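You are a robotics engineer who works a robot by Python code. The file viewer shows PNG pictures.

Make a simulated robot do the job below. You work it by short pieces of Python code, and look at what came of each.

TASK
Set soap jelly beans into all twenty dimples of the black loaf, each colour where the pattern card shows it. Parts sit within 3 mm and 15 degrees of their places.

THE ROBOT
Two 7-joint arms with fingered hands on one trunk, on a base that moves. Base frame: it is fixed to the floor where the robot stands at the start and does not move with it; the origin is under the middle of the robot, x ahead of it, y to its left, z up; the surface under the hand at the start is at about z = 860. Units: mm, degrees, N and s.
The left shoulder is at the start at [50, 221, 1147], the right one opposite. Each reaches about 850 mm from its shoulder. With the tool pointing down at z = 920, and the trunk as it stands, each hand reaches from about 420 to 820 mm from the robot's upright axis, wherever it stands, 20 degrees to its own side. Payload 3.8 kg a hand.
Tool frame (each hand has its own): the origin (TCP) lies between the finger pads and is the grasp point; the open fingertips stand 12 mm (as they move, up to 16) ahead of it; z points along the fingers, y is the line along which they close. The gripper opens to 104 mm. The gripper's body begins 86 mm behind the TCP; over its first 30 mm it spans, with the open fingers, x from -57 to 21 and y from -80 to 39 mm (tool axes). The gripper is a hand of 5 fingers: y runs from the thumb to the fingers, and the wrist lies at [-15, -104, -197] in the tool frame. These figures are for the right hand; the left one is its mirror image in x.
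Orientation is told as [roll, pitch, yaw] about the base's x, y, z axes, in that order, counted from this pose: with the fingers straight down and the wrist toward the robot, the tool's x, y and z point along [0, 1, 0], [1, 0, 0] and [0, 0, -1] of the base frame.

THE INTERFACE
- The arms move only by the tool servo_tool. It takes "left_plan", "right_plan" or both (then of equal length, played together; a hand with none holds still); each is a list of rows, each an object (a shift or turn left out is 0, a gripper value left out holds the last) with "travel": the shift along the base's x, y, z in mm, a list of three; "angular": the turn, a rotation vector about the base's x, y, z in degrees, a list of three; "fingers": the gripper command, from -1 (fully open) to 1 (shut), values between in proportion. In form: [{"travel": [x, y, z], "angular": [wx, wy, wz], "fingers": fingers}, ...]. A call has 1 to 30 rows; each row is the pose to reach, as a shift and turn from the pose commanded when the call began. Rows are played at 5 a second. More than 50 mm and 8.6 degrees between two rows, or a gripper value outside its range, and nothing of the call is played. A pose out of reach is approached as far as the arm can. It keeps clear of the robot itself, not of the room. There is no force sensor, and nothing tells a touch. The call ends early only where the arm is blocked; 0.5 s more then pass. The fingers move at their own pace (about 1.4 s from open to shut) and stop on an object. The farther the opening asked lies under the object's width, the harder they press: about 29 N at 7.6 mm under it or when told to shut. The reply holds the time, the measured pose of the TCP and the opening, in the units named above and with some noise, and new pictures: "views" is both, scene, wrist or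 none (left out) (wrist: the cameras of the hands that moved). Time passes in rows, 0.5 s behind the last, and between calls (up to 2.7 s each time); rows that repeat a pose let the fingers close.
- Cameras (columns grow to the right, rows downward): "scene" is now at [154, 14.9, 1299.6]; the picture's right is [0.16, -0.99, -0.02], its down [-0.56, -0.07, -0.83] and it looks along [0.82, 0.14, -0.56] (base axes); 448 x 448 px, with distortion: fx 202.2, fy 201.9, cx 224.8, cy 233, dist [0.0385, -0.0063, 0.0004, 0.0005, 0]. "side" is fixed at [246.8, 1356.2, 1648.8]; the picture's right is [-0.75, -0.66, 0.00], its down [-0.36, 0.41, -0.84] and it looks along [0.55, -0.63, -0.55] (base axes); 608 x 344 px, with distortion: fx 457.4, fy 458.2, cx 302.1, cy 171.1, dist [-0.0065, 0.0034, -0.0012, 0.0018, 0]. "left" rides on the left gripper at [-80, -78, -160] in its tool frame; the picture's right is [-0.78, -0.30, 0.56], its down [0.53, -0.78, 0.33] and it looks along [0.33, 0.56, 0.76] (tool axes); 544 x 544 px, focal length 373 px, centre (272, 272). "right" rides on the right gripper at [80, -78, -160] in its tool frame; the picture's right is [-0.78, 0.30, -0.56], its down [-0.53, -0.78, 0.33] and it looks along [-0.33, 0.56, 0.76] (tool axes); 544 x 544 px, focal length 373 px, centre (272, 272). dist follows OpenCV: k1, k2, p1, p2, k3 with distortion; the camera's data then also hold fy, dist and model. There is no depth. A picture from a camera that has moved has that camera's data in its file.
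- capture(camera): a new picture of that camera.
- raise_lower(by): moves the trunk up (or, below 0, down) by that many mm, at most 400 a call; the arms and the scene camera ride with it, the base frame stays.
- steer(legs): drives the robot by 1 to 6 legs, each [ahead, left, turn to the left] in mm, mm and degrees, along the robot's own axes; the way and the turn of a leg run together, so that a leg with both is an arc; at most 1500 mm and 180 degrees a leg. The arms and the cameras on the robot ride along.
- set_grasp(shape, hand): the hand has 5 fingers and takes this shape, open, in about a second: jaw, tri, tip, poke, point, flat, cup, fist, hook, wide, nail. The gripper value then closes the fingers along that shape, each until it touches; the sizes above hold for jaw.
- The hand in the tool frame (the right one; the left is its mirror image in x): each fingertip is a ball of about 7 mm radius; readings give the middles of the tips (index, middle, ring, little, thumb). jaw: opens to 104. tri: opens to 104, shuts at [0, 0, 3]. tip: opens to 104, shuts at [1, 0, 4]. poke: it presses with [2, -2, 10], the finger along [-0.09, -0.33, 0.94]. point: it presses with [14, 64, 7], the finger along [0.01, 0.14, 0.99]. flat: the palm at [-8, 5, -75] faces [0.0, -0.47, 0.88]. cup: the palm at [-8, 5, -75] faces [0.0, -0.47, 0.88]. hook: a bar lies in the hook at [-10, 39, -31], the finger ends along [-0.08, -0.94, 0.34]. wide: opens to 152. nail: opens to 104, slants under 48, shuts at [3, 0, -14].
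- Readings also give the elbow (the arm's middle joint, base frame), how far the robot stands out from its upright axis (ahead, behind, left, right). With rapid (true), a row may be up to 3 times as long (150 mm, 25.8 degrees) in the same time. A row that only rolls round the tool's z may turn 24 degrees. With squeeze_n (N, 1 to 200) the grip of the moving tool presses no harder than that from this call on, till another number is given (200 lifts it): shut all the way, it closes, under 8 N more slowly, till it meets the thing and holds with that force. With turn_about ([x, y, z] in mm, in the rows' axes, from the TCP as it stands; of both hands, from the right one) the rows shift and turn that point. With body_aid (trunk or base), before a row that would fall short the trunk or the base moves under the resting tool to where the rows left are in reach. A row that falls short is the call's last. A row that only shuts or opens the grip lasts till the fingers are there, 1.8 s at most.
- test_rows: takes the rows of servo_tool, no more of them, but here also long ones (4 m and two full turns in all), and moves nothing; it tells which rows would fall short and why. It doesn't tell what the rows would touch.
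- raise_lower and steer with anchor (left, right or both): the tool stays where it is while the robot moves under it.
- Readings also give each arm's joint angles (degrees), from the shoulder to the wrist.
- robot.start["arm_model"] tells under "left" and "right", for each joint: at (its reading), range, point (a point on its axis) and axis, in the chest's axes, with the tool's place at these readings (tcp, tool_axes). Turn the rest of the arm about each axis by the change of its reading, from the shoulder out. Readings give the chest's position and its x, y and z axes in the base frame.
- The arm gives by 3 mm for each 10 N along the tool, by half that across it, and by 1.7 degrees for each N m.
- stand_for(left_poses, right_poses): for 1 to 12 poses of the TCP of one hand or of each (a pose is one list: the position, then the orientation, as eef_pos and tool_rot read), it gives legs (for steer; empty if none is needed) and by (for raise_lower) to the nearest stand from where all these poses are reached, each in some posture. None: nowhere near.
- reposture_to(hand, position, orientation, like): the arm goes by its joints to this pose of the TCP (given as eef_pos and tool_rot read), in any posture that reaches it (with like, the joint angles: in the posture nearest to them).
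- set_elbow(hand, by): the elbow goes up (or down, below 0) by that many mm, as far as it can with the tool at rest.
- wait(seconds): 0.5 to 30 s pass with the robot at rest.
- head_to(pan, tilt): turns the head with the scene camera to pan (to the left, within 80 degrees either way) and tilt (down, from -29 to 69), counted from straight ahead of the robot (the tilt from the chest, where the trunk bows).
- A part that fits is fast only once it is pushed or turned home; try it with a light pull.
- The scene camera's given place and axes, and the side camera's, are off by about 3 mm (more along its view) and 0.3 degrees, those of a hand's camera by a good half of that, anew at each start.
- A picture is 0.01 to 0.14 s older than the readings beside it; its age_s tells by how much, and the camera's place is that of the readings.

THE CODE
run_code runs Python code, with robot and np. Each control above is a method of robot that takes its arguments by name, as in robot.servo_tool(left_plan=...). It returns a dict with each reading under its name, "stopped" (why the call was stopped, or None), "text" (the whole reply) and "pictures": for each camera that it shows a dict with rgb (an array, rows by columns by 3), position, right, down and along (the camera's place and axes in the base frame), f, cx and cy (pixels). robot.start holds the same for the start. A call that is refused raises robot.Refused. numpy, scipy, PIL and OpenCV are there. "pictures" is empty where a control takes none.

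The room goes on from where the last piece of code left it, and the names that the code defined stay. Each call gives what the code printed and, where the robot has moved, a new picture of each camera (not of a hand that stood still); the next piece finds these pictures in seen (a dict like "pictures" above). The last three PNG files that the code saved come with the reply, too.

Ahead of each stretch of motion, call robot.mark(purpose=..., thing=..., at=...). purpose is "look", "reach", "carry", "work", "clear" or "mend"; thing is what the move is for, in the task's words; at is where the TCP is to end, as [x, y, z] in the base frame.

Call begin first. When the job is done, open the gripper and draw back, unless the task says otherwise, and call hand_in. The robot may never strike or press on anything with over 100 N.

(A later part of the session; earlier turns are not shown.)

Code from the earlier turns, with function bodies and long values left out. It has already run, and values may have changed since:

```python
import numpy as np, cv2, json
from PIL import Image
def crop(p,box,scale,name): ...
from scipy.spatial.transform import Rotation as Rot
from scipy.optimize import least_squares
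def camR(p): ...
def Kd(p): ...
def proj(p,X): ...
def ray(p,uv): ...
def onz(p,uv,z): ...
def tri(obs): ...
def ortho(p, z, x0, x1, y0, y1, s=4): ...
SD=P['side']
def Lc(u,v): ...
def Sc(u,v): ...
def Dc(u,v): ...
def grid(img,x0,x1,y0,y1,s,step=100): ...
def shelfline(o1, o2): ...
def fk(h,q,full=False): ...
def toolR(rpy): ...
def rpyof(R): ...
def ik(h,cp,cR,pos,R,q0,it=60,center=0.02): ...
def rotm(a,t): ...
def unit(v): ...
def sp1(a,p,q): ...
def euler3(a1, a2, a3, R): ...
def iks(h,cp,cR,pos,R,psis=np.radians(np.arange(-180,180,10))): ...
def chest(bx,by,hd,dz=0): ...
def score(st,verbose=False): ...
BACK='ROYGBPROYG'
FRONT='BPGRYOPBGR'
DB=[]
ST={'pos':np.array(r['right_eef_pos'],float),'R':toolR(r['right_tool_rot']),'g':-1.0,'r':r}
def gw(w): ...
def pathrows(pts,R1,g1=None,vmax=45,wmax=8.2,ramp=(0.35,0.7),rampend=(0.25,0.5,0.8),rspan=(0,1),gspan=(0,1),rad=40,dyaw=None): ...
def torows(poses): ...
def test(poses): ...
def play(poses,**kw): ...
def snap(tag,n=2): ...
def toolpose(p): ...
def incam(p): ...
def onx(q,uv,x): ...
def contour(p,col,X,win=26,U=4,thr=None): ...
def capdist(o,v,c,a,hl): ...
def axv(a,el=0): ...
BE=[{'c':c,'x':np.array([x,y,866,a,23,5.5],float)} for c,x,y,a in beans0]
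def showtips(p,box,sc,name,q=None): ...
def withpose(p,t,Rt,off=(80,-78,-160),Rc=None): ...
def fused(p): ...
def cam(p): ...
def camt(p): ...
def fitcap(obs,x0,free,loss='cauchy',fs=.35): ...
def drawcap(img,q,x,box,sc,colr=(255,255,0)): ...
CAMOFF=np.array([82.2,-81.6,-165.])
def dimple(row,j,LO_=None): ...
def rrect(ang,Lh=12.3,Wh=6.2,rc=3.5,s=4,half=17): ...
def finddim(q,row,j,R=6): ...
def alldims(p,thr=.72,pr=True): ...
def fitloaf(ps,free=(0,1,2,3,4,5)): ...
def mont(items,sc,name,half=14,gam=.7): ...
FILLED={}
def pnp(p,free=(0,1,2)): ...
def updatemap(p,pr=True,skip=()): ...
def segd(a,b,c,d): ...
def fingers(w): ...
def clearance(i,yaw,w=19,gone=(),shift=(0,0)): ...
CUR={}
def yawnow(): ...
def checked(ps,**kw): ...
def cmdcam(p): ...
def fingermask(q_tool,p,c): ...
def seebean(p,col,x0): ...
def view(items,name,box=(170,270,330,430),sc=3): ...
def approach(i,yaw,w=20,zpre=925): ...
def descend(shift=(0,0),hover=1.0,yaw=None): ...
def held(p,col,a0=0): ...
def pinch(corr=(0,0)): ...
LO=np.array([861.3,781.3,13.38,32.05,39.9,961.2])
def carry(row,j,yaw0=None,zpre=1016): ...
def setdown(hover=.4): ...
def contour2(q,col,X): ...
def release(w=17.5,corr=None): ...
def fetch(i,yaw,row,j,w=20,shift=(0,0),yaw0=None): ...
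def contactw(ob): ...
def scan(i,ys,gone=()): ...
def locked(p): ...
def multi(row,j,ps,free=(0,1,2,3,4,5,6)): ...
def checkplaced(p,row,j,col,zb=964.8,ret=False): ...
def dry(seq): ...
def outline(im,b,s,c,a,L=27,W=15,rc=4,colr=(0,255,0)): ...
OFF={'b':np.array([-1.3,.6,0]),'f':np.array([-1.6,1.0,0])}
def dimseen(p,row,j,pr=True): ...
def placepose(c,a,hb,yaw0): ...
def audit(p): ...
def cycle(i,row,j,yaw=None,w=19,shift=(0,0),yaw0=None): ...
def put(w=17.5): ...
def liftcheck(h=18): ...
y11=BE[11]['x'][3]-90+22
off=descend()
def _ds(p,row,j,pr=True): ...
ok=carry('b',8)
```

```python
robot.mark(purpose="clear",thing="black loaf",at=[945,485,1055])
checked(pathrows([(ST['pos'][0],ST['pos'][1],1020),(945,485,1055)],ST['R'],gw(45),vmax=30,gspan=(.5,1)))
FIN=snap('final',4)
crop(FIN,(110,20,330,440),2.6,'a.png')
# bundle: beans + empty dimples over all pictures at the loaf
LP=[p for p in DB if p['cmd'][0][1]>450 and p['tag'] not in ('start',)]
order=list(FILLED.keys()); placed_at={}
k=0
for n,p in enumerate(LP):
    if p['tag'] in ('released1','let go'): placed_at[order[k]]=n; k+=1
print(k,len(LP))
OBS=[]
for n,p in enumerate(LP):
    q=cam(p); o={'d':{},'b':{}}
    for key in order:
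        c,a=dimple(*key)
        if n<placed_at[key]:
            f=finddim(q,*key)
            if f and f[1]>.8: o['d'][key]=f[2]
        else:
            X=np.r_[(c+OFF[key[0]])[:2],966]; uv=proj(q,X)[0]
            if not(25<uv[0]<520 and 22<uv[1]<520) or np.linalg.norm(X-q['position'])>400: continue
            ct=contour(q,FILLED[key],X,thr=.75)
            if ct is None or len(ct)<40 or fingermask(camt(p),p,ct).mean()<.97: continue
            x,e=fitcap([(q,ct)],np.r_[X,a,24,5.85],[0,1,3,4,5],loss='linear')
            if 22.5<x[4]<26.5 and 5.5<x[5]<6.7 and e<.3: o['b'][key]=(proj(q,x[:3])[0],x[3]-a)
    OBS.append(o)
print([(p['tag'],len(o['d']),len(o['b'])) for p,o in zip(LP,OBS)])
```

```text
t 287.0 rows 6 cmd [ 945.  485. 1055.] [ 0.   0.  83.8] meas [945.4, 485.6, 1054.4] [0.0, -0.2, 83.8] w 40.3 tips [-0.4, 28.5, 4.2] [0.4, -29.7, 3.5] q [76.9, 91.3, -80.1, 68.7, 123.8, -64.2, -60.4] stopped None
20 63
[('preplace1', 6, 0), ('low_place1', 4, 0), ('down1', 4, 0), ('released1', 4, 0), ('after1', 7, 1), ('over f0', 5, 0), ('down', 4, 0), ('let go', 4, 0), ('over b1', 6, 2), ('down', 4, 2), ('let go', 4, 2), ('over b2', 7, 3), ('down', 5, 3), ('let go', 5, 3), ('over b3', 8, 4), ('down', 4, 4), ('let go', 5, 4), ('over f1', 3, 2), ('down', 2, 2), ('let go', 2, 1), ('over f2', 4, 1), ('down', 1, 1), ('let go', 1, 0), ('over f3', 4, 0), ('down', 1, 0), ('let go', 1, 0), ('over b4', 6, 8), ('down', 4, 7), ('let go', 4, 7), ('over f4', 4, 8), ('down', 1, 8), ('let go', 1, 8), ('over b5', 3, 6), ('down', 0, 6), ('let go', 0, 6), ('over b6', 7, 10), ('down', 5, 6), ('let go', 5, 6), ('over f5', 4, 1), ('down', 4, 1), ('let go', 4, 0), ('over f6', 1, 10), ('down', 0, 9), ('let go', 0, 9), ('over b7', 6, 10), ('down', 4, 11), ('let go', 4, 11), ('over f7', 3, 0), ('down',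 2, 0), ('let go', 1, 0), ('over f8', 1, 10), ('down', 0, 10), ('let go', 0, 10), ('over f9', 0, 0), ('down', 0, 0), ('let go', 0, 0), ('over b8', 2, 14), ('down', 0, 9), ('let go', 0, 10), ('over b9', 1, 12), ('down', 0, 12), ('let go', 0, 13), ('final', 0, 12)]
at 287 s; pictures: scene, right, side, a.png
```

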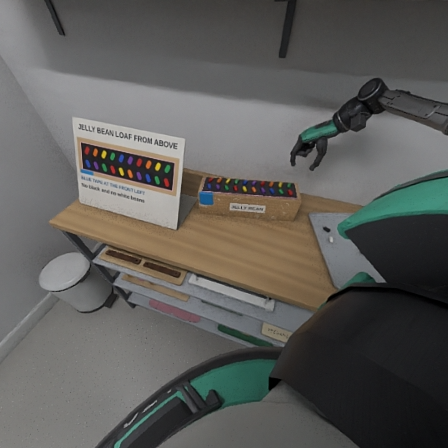

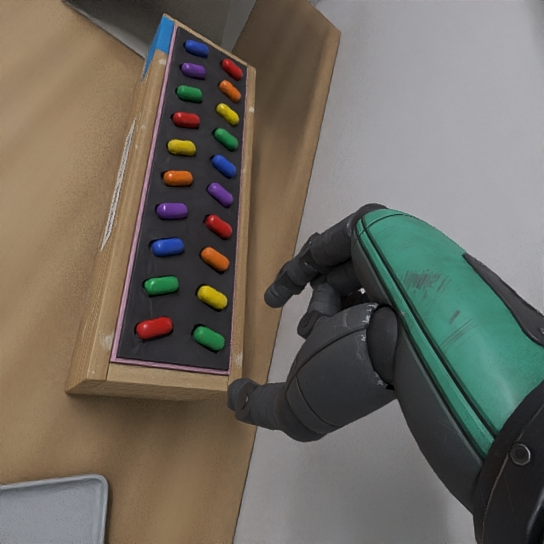

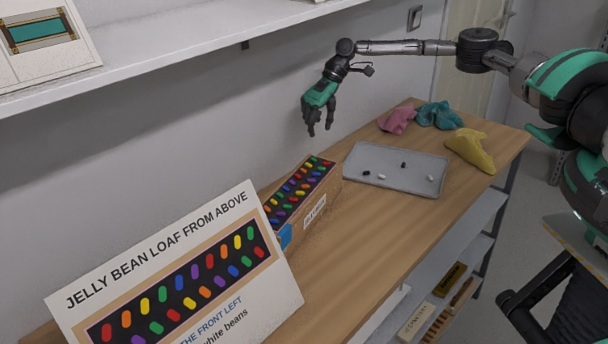

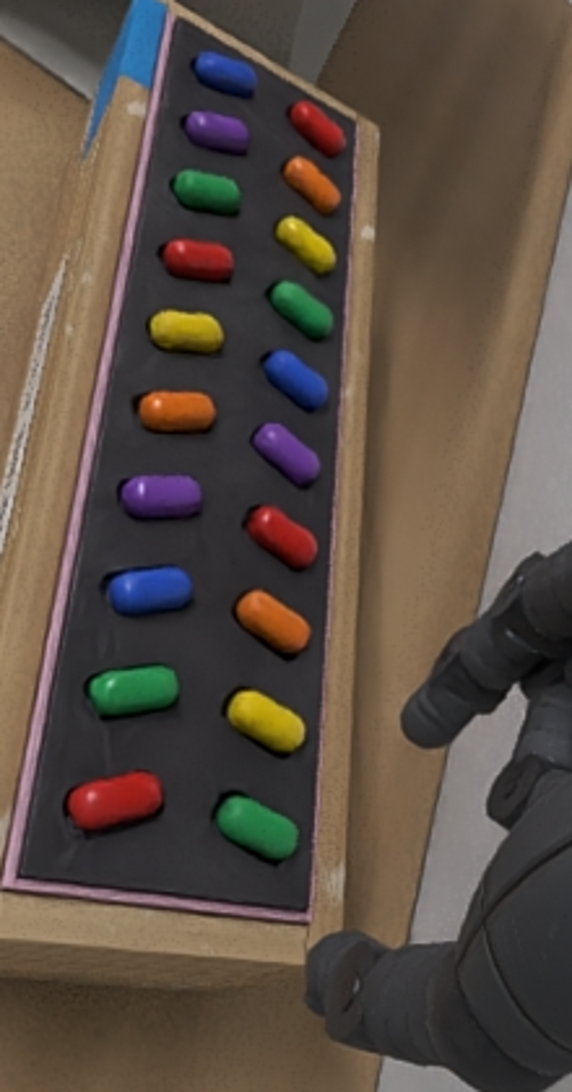

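```python
from scipy.sparse import lil_matrix
use=[n for n,o in enumerate(OBS) if len(o['d'])+len(o['b'])>=3 and (LP[n]['tag']!='down')]
keys=[(r_,j) for r_ in 'bf' for j in range(10)]
FP={n:fused(LP[n]) for n in use}
def unpack(z):
    L=LO+z[:6]; Bn=z[6:66].reshape(20,3); Pz=z[66:].reshape(-1,6); return L,Bn,Pz
def bpos(L,Bn,key):
    c,a=dimple(*key,L); d=Bn[keys.index(key)]; return c+OFF[key[0]]+d[0]*axv(a)+d[1]*axv(a+90)+[0,0,4.5+d[2]]
def camn(n,d):
    t,Rt=FP[n]; return withpose(LP[n],t+d[:3],Rot.from_rotvec(d[3:],degrees=True).as_matrix()@Rt,off=CAMOFF)
def res(z):
    L,Bn,Pz=unpack(z); o=[]
    for n,d in zip(use,Pz):
        q=camn(n,d); X=[dimple(*k,L)[0] for k in OBS[n]['d']]+[bpos(L,Bn,k) for k in OBS[n]['b']]
        uv=list(OBS[n]['d'].values())+[v[0] for v in OBS[n]['b'].values()]
        o+=[((proj(q,X)-uv)/.6).ravel(),d[:3]/1.0,d[3:]/.15]
    o.append(Bn[:,2]/2); return np.concatenate(o)
s=least_squares(res,np.zeros(66+6*len(use)),loss='soft_l1',max_nfev=12)
L,Bn,Pz=unpack(s.x); print(L,np.sqrt(np.mean(s.fun**2)))
for k,d in zip(keys,Bn):
    an=[o['b'][k][1] for o in OBS if k in o['b']]
    print(k,FILLED[k],'along %.1f across %.1f off %.1f height over mid-depth %.1f angle %.1f views %d'%(d[0],d[1],np.hypot(d[0],d[1]),4.5+d[2],np.median(an[-6:]),len(an)))
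q=camn(use[-1],Pz[-1]); b=(810,975,470,820); sc=4
im=ortho(q,L[5]+4.5+np.median(Bn[:,2]),*b,s=sc)
for k in keys:
    c,a=dimple(*k,L); outline(im,b,sc,c+OFF[k[0]],a,colr=(255,255,255))
Image.fromarray(im).save('a.png')
print(''.join(FILLED[('b',j)] for j in range(10)),BACK,''.join(FILLED[('f',j)] for j in range(10)),FRONT)
sc_=robot.capture(camera='scene')['pictures']['scene']; crop(sc_,(60,110,310,235),5,'b.png')
```

```text
[861.57 781.3   13.48  32.12  39.92 961.87] 0.45033652918153166
('b', 0) R along -0.5 across -0.4 off 0.6 height over mid-depth 5.2 angle -2.7 views 17
('b', 1) O along -0.6 across -0.9 off 1.1 height over mid-depth 5.5 angle -5.7 views 17
('b', 2) Y along -1.0 across -1.1 off 1.5 height over mid-depth 5.6 angle -3.3 views 24
('b', 3) G along -0.5 across -0.5 off 0.7 height over mid-depth 5.5 angle 1.8 views 22
('b', 4) B along -0.3 across -0.2 off 0.4 height over mid-depth 5.6 angle -3.0 views 22
('b', 5) P along -1.5 across -0.4 off 1.5 height over mid-depth 5.3 angle -5.8 views 19
('b', 6) R along -0.5 across -0.2 off 0.6 height over mid-depth 5.4 angle -2.1 views 15
('b', 7) O along -1.3 across 0.4 off 1.4 height over mid-depth 5.8 angle -0.7 views 8
('b', 8) Y along -0.4 across 1.0 off 1.1 height over mid-depth 4.0 angle 1.0 views 4
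('b', 9) G along 0.2 across 0.6 off 0.6 height over mid-depth 4.5 angle 2.6 views 1
('f', 0) B along -0.4 across -0.1 off 0.5 height over mid-depth 5.2 angle 0.7 views 22
('f', 1) P along -0.3 across -0.1 off 0.3 height over mid-depth 5.4 angle 3.7 views 8
('f', 2) G along -0.7 across 0.6 off 1.0 height over mid-depth 5.5 angle 1.9 views 17
('f', 3) R along -0.3 across -0.1 off 0.3 height over mid-depth 5.8 angle 1.5 views 25
('f', 4) Y along -1.0 across -0.0 off 1.0 height over mid-depth 5.7 angle 1.5 views 21
('f', 5) O along -0.2 across -0.4 off 0.5 height over mid-depth 5.8 angle 4.1 views 16
('f', 6) P along -0.9 across -0.1 off 0.9 height over mid-depth 5.4 angle 3.2 views 13
('f', 7) B along -0.3 across -0.4 off 0.5 height over mid-depth 6.0 angle 5.6 views 10
('f', 8) G along -0.1 across 0.7 off 0.7 height over mid-depth 4.8 angle 2.4 views 7
('f', 9) R along -0.2 across 1.3 off 1.3 height over mid-depth 4.5 angle 4.4 views 7
ROYGBPROYG ROYGBPROYG BPGRYOPBGR BPGRYOPBGR
at 287 s; pictures: a.png, b.png
```

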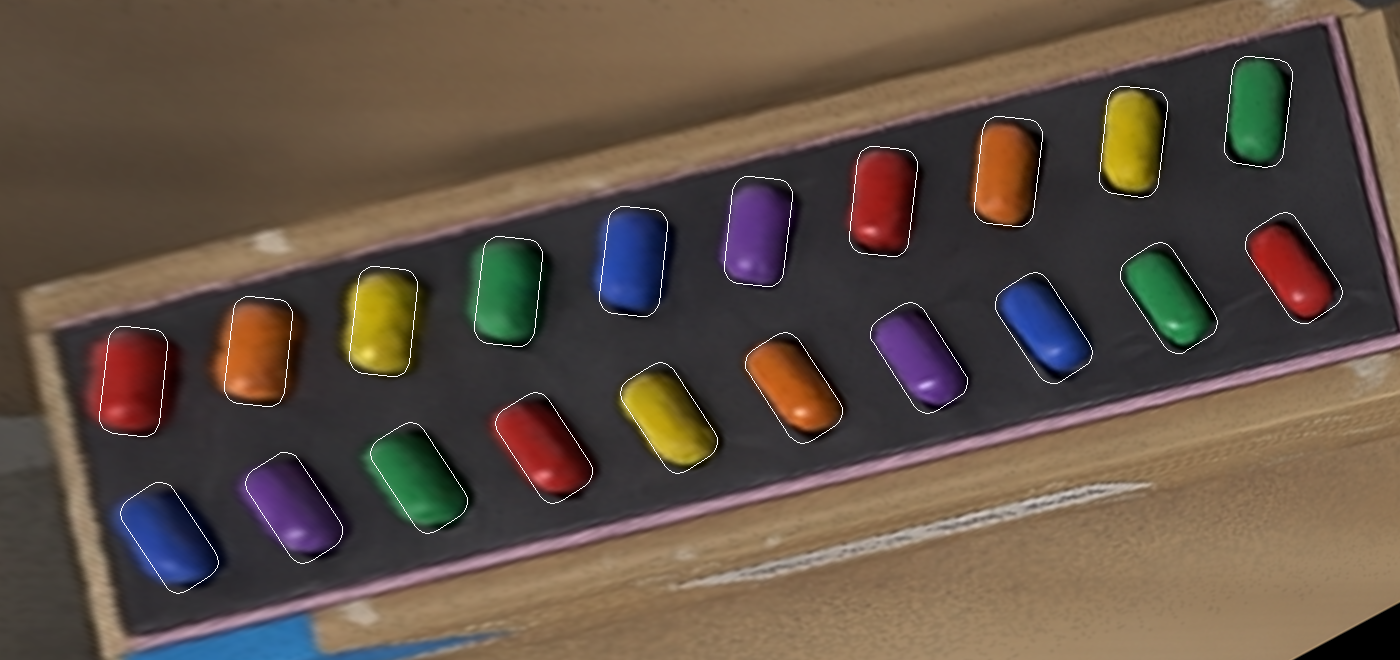

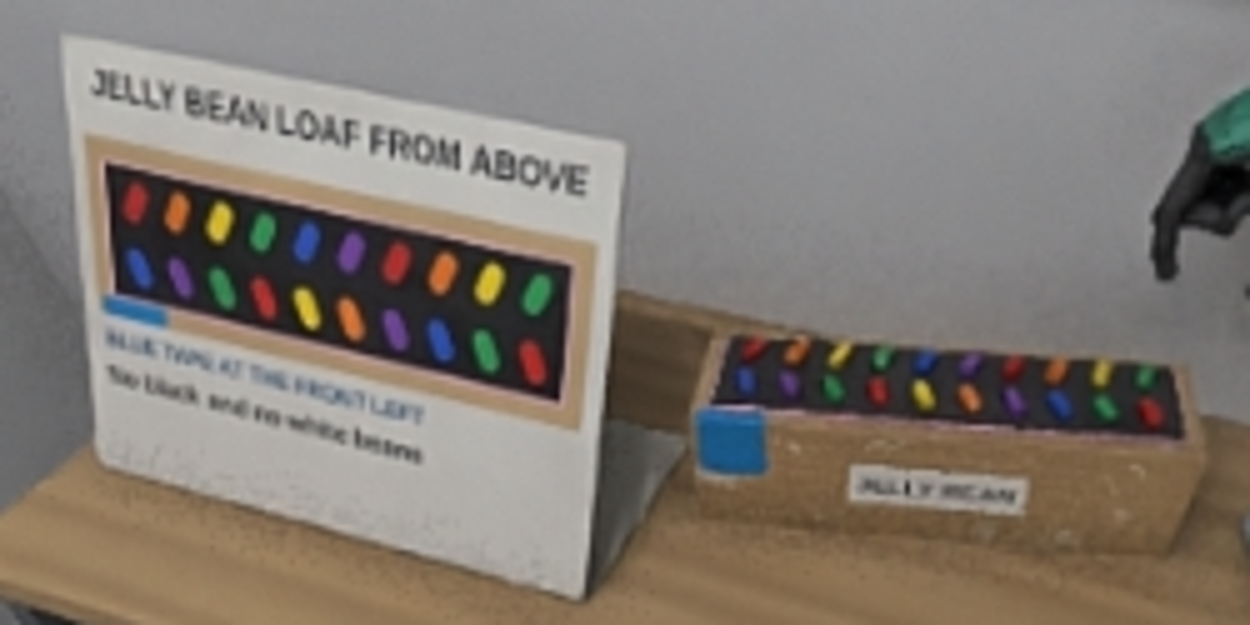

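```python
robot.mark(purpose="clear",thing="black loaf",at=[830,370,1070])
checked(pathrows([(830,370,1070)],ST['R'],-1.0,vmax=30))
sd=robot.capture(camera='side')['pictures']['side']
Image.fromarray(np.vstack([np.array(crop(p,(230,80,540,270),4,'a.png')) for p in (SD,sd)])).save('a.png')
```

```text
t 289.1 rows 8 cmd [ 830.  370. 1070.] [ 0.   0.  83.8] meas [830.1, 370.6, 1069.5] [0.0, -0.2, 83.8] w 97.6 tips [0.3, 58.0, 1.4] [0.1, -59.6, 1.2] q [81.0, 123.2, -86.9, 99.5, 127.6, -62.9, -62.9] stopped None
at 289 s; pictures: scene, right, side, a.png
```

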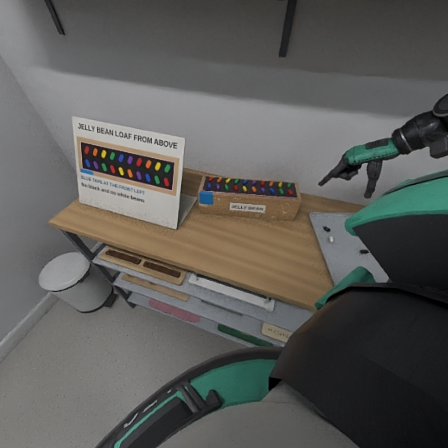

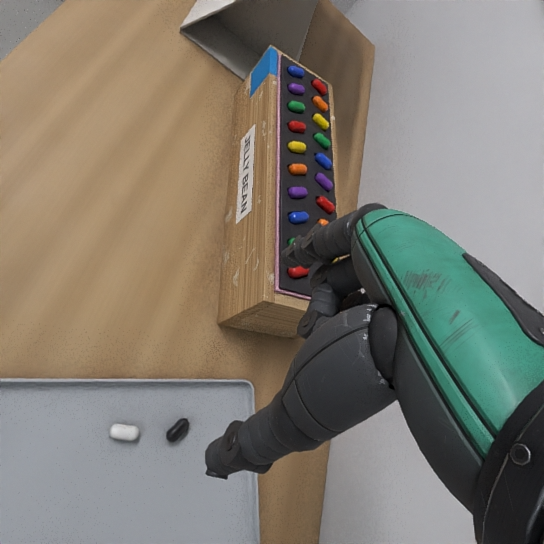

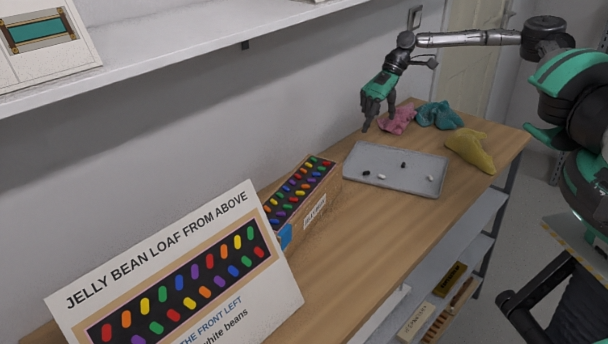

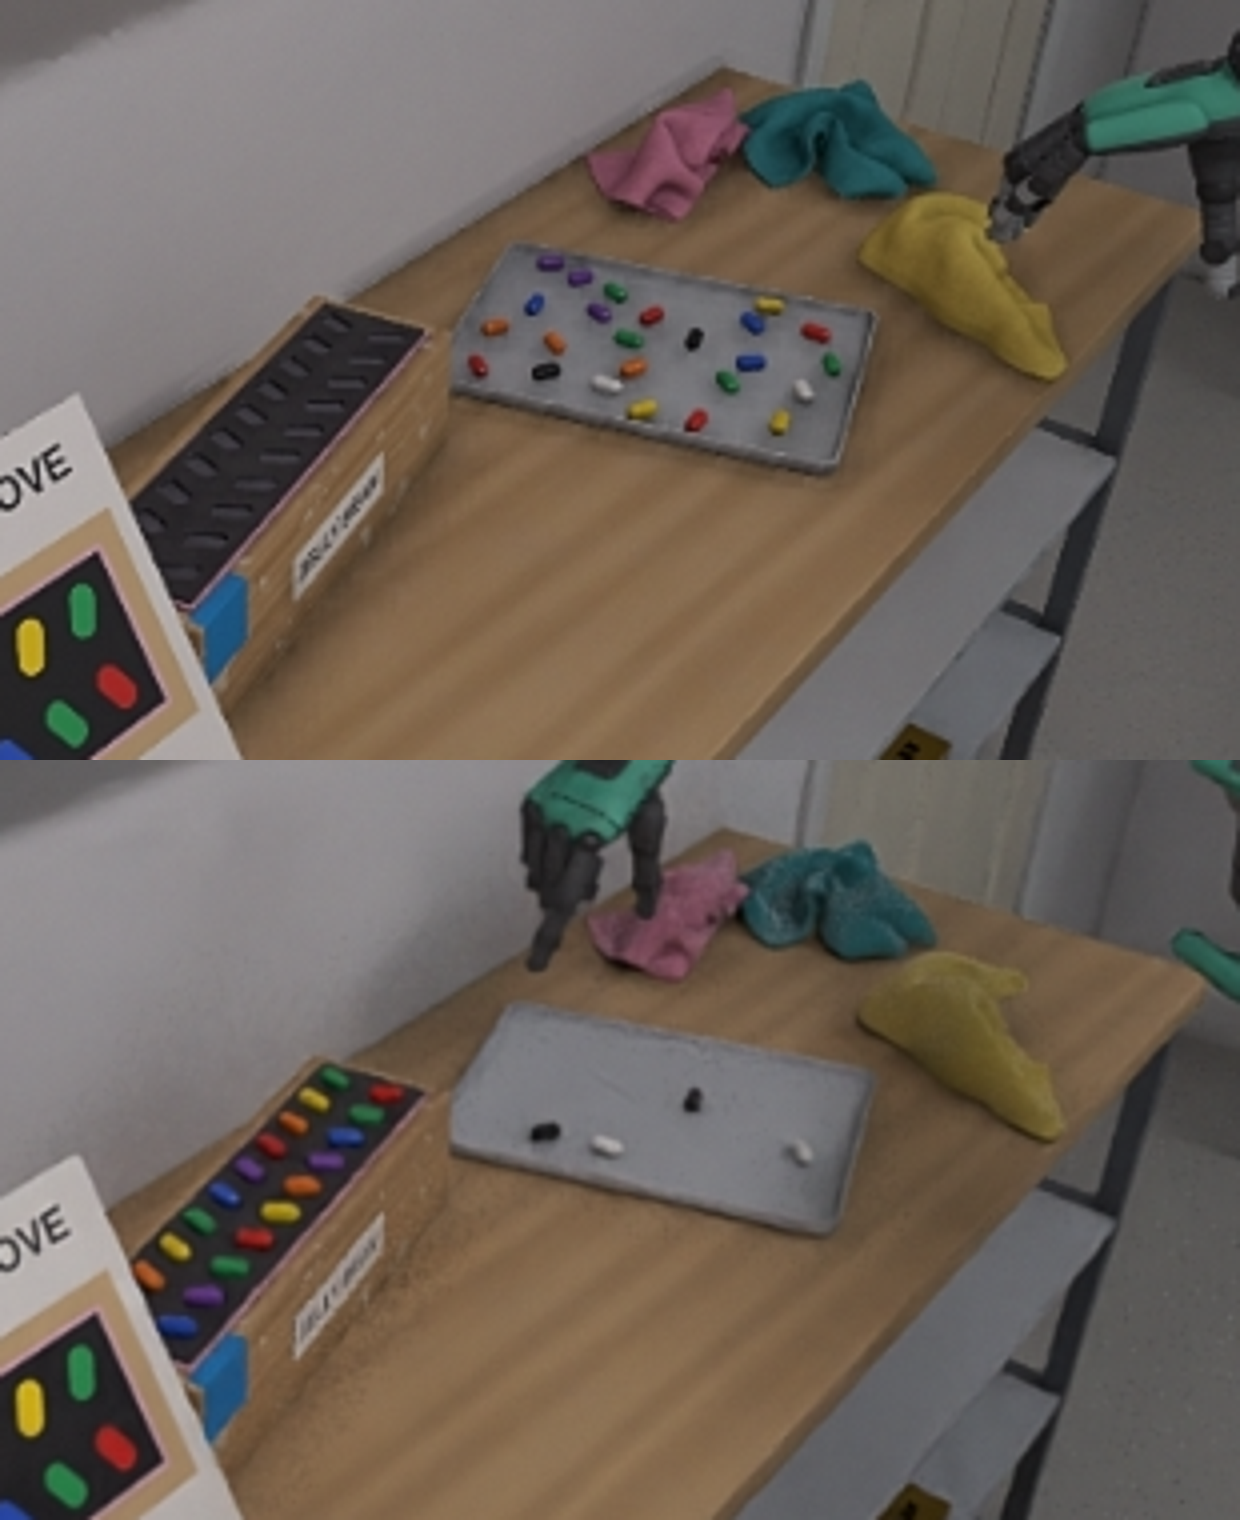

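Request:
hand_in()

```text
Handed in.
```

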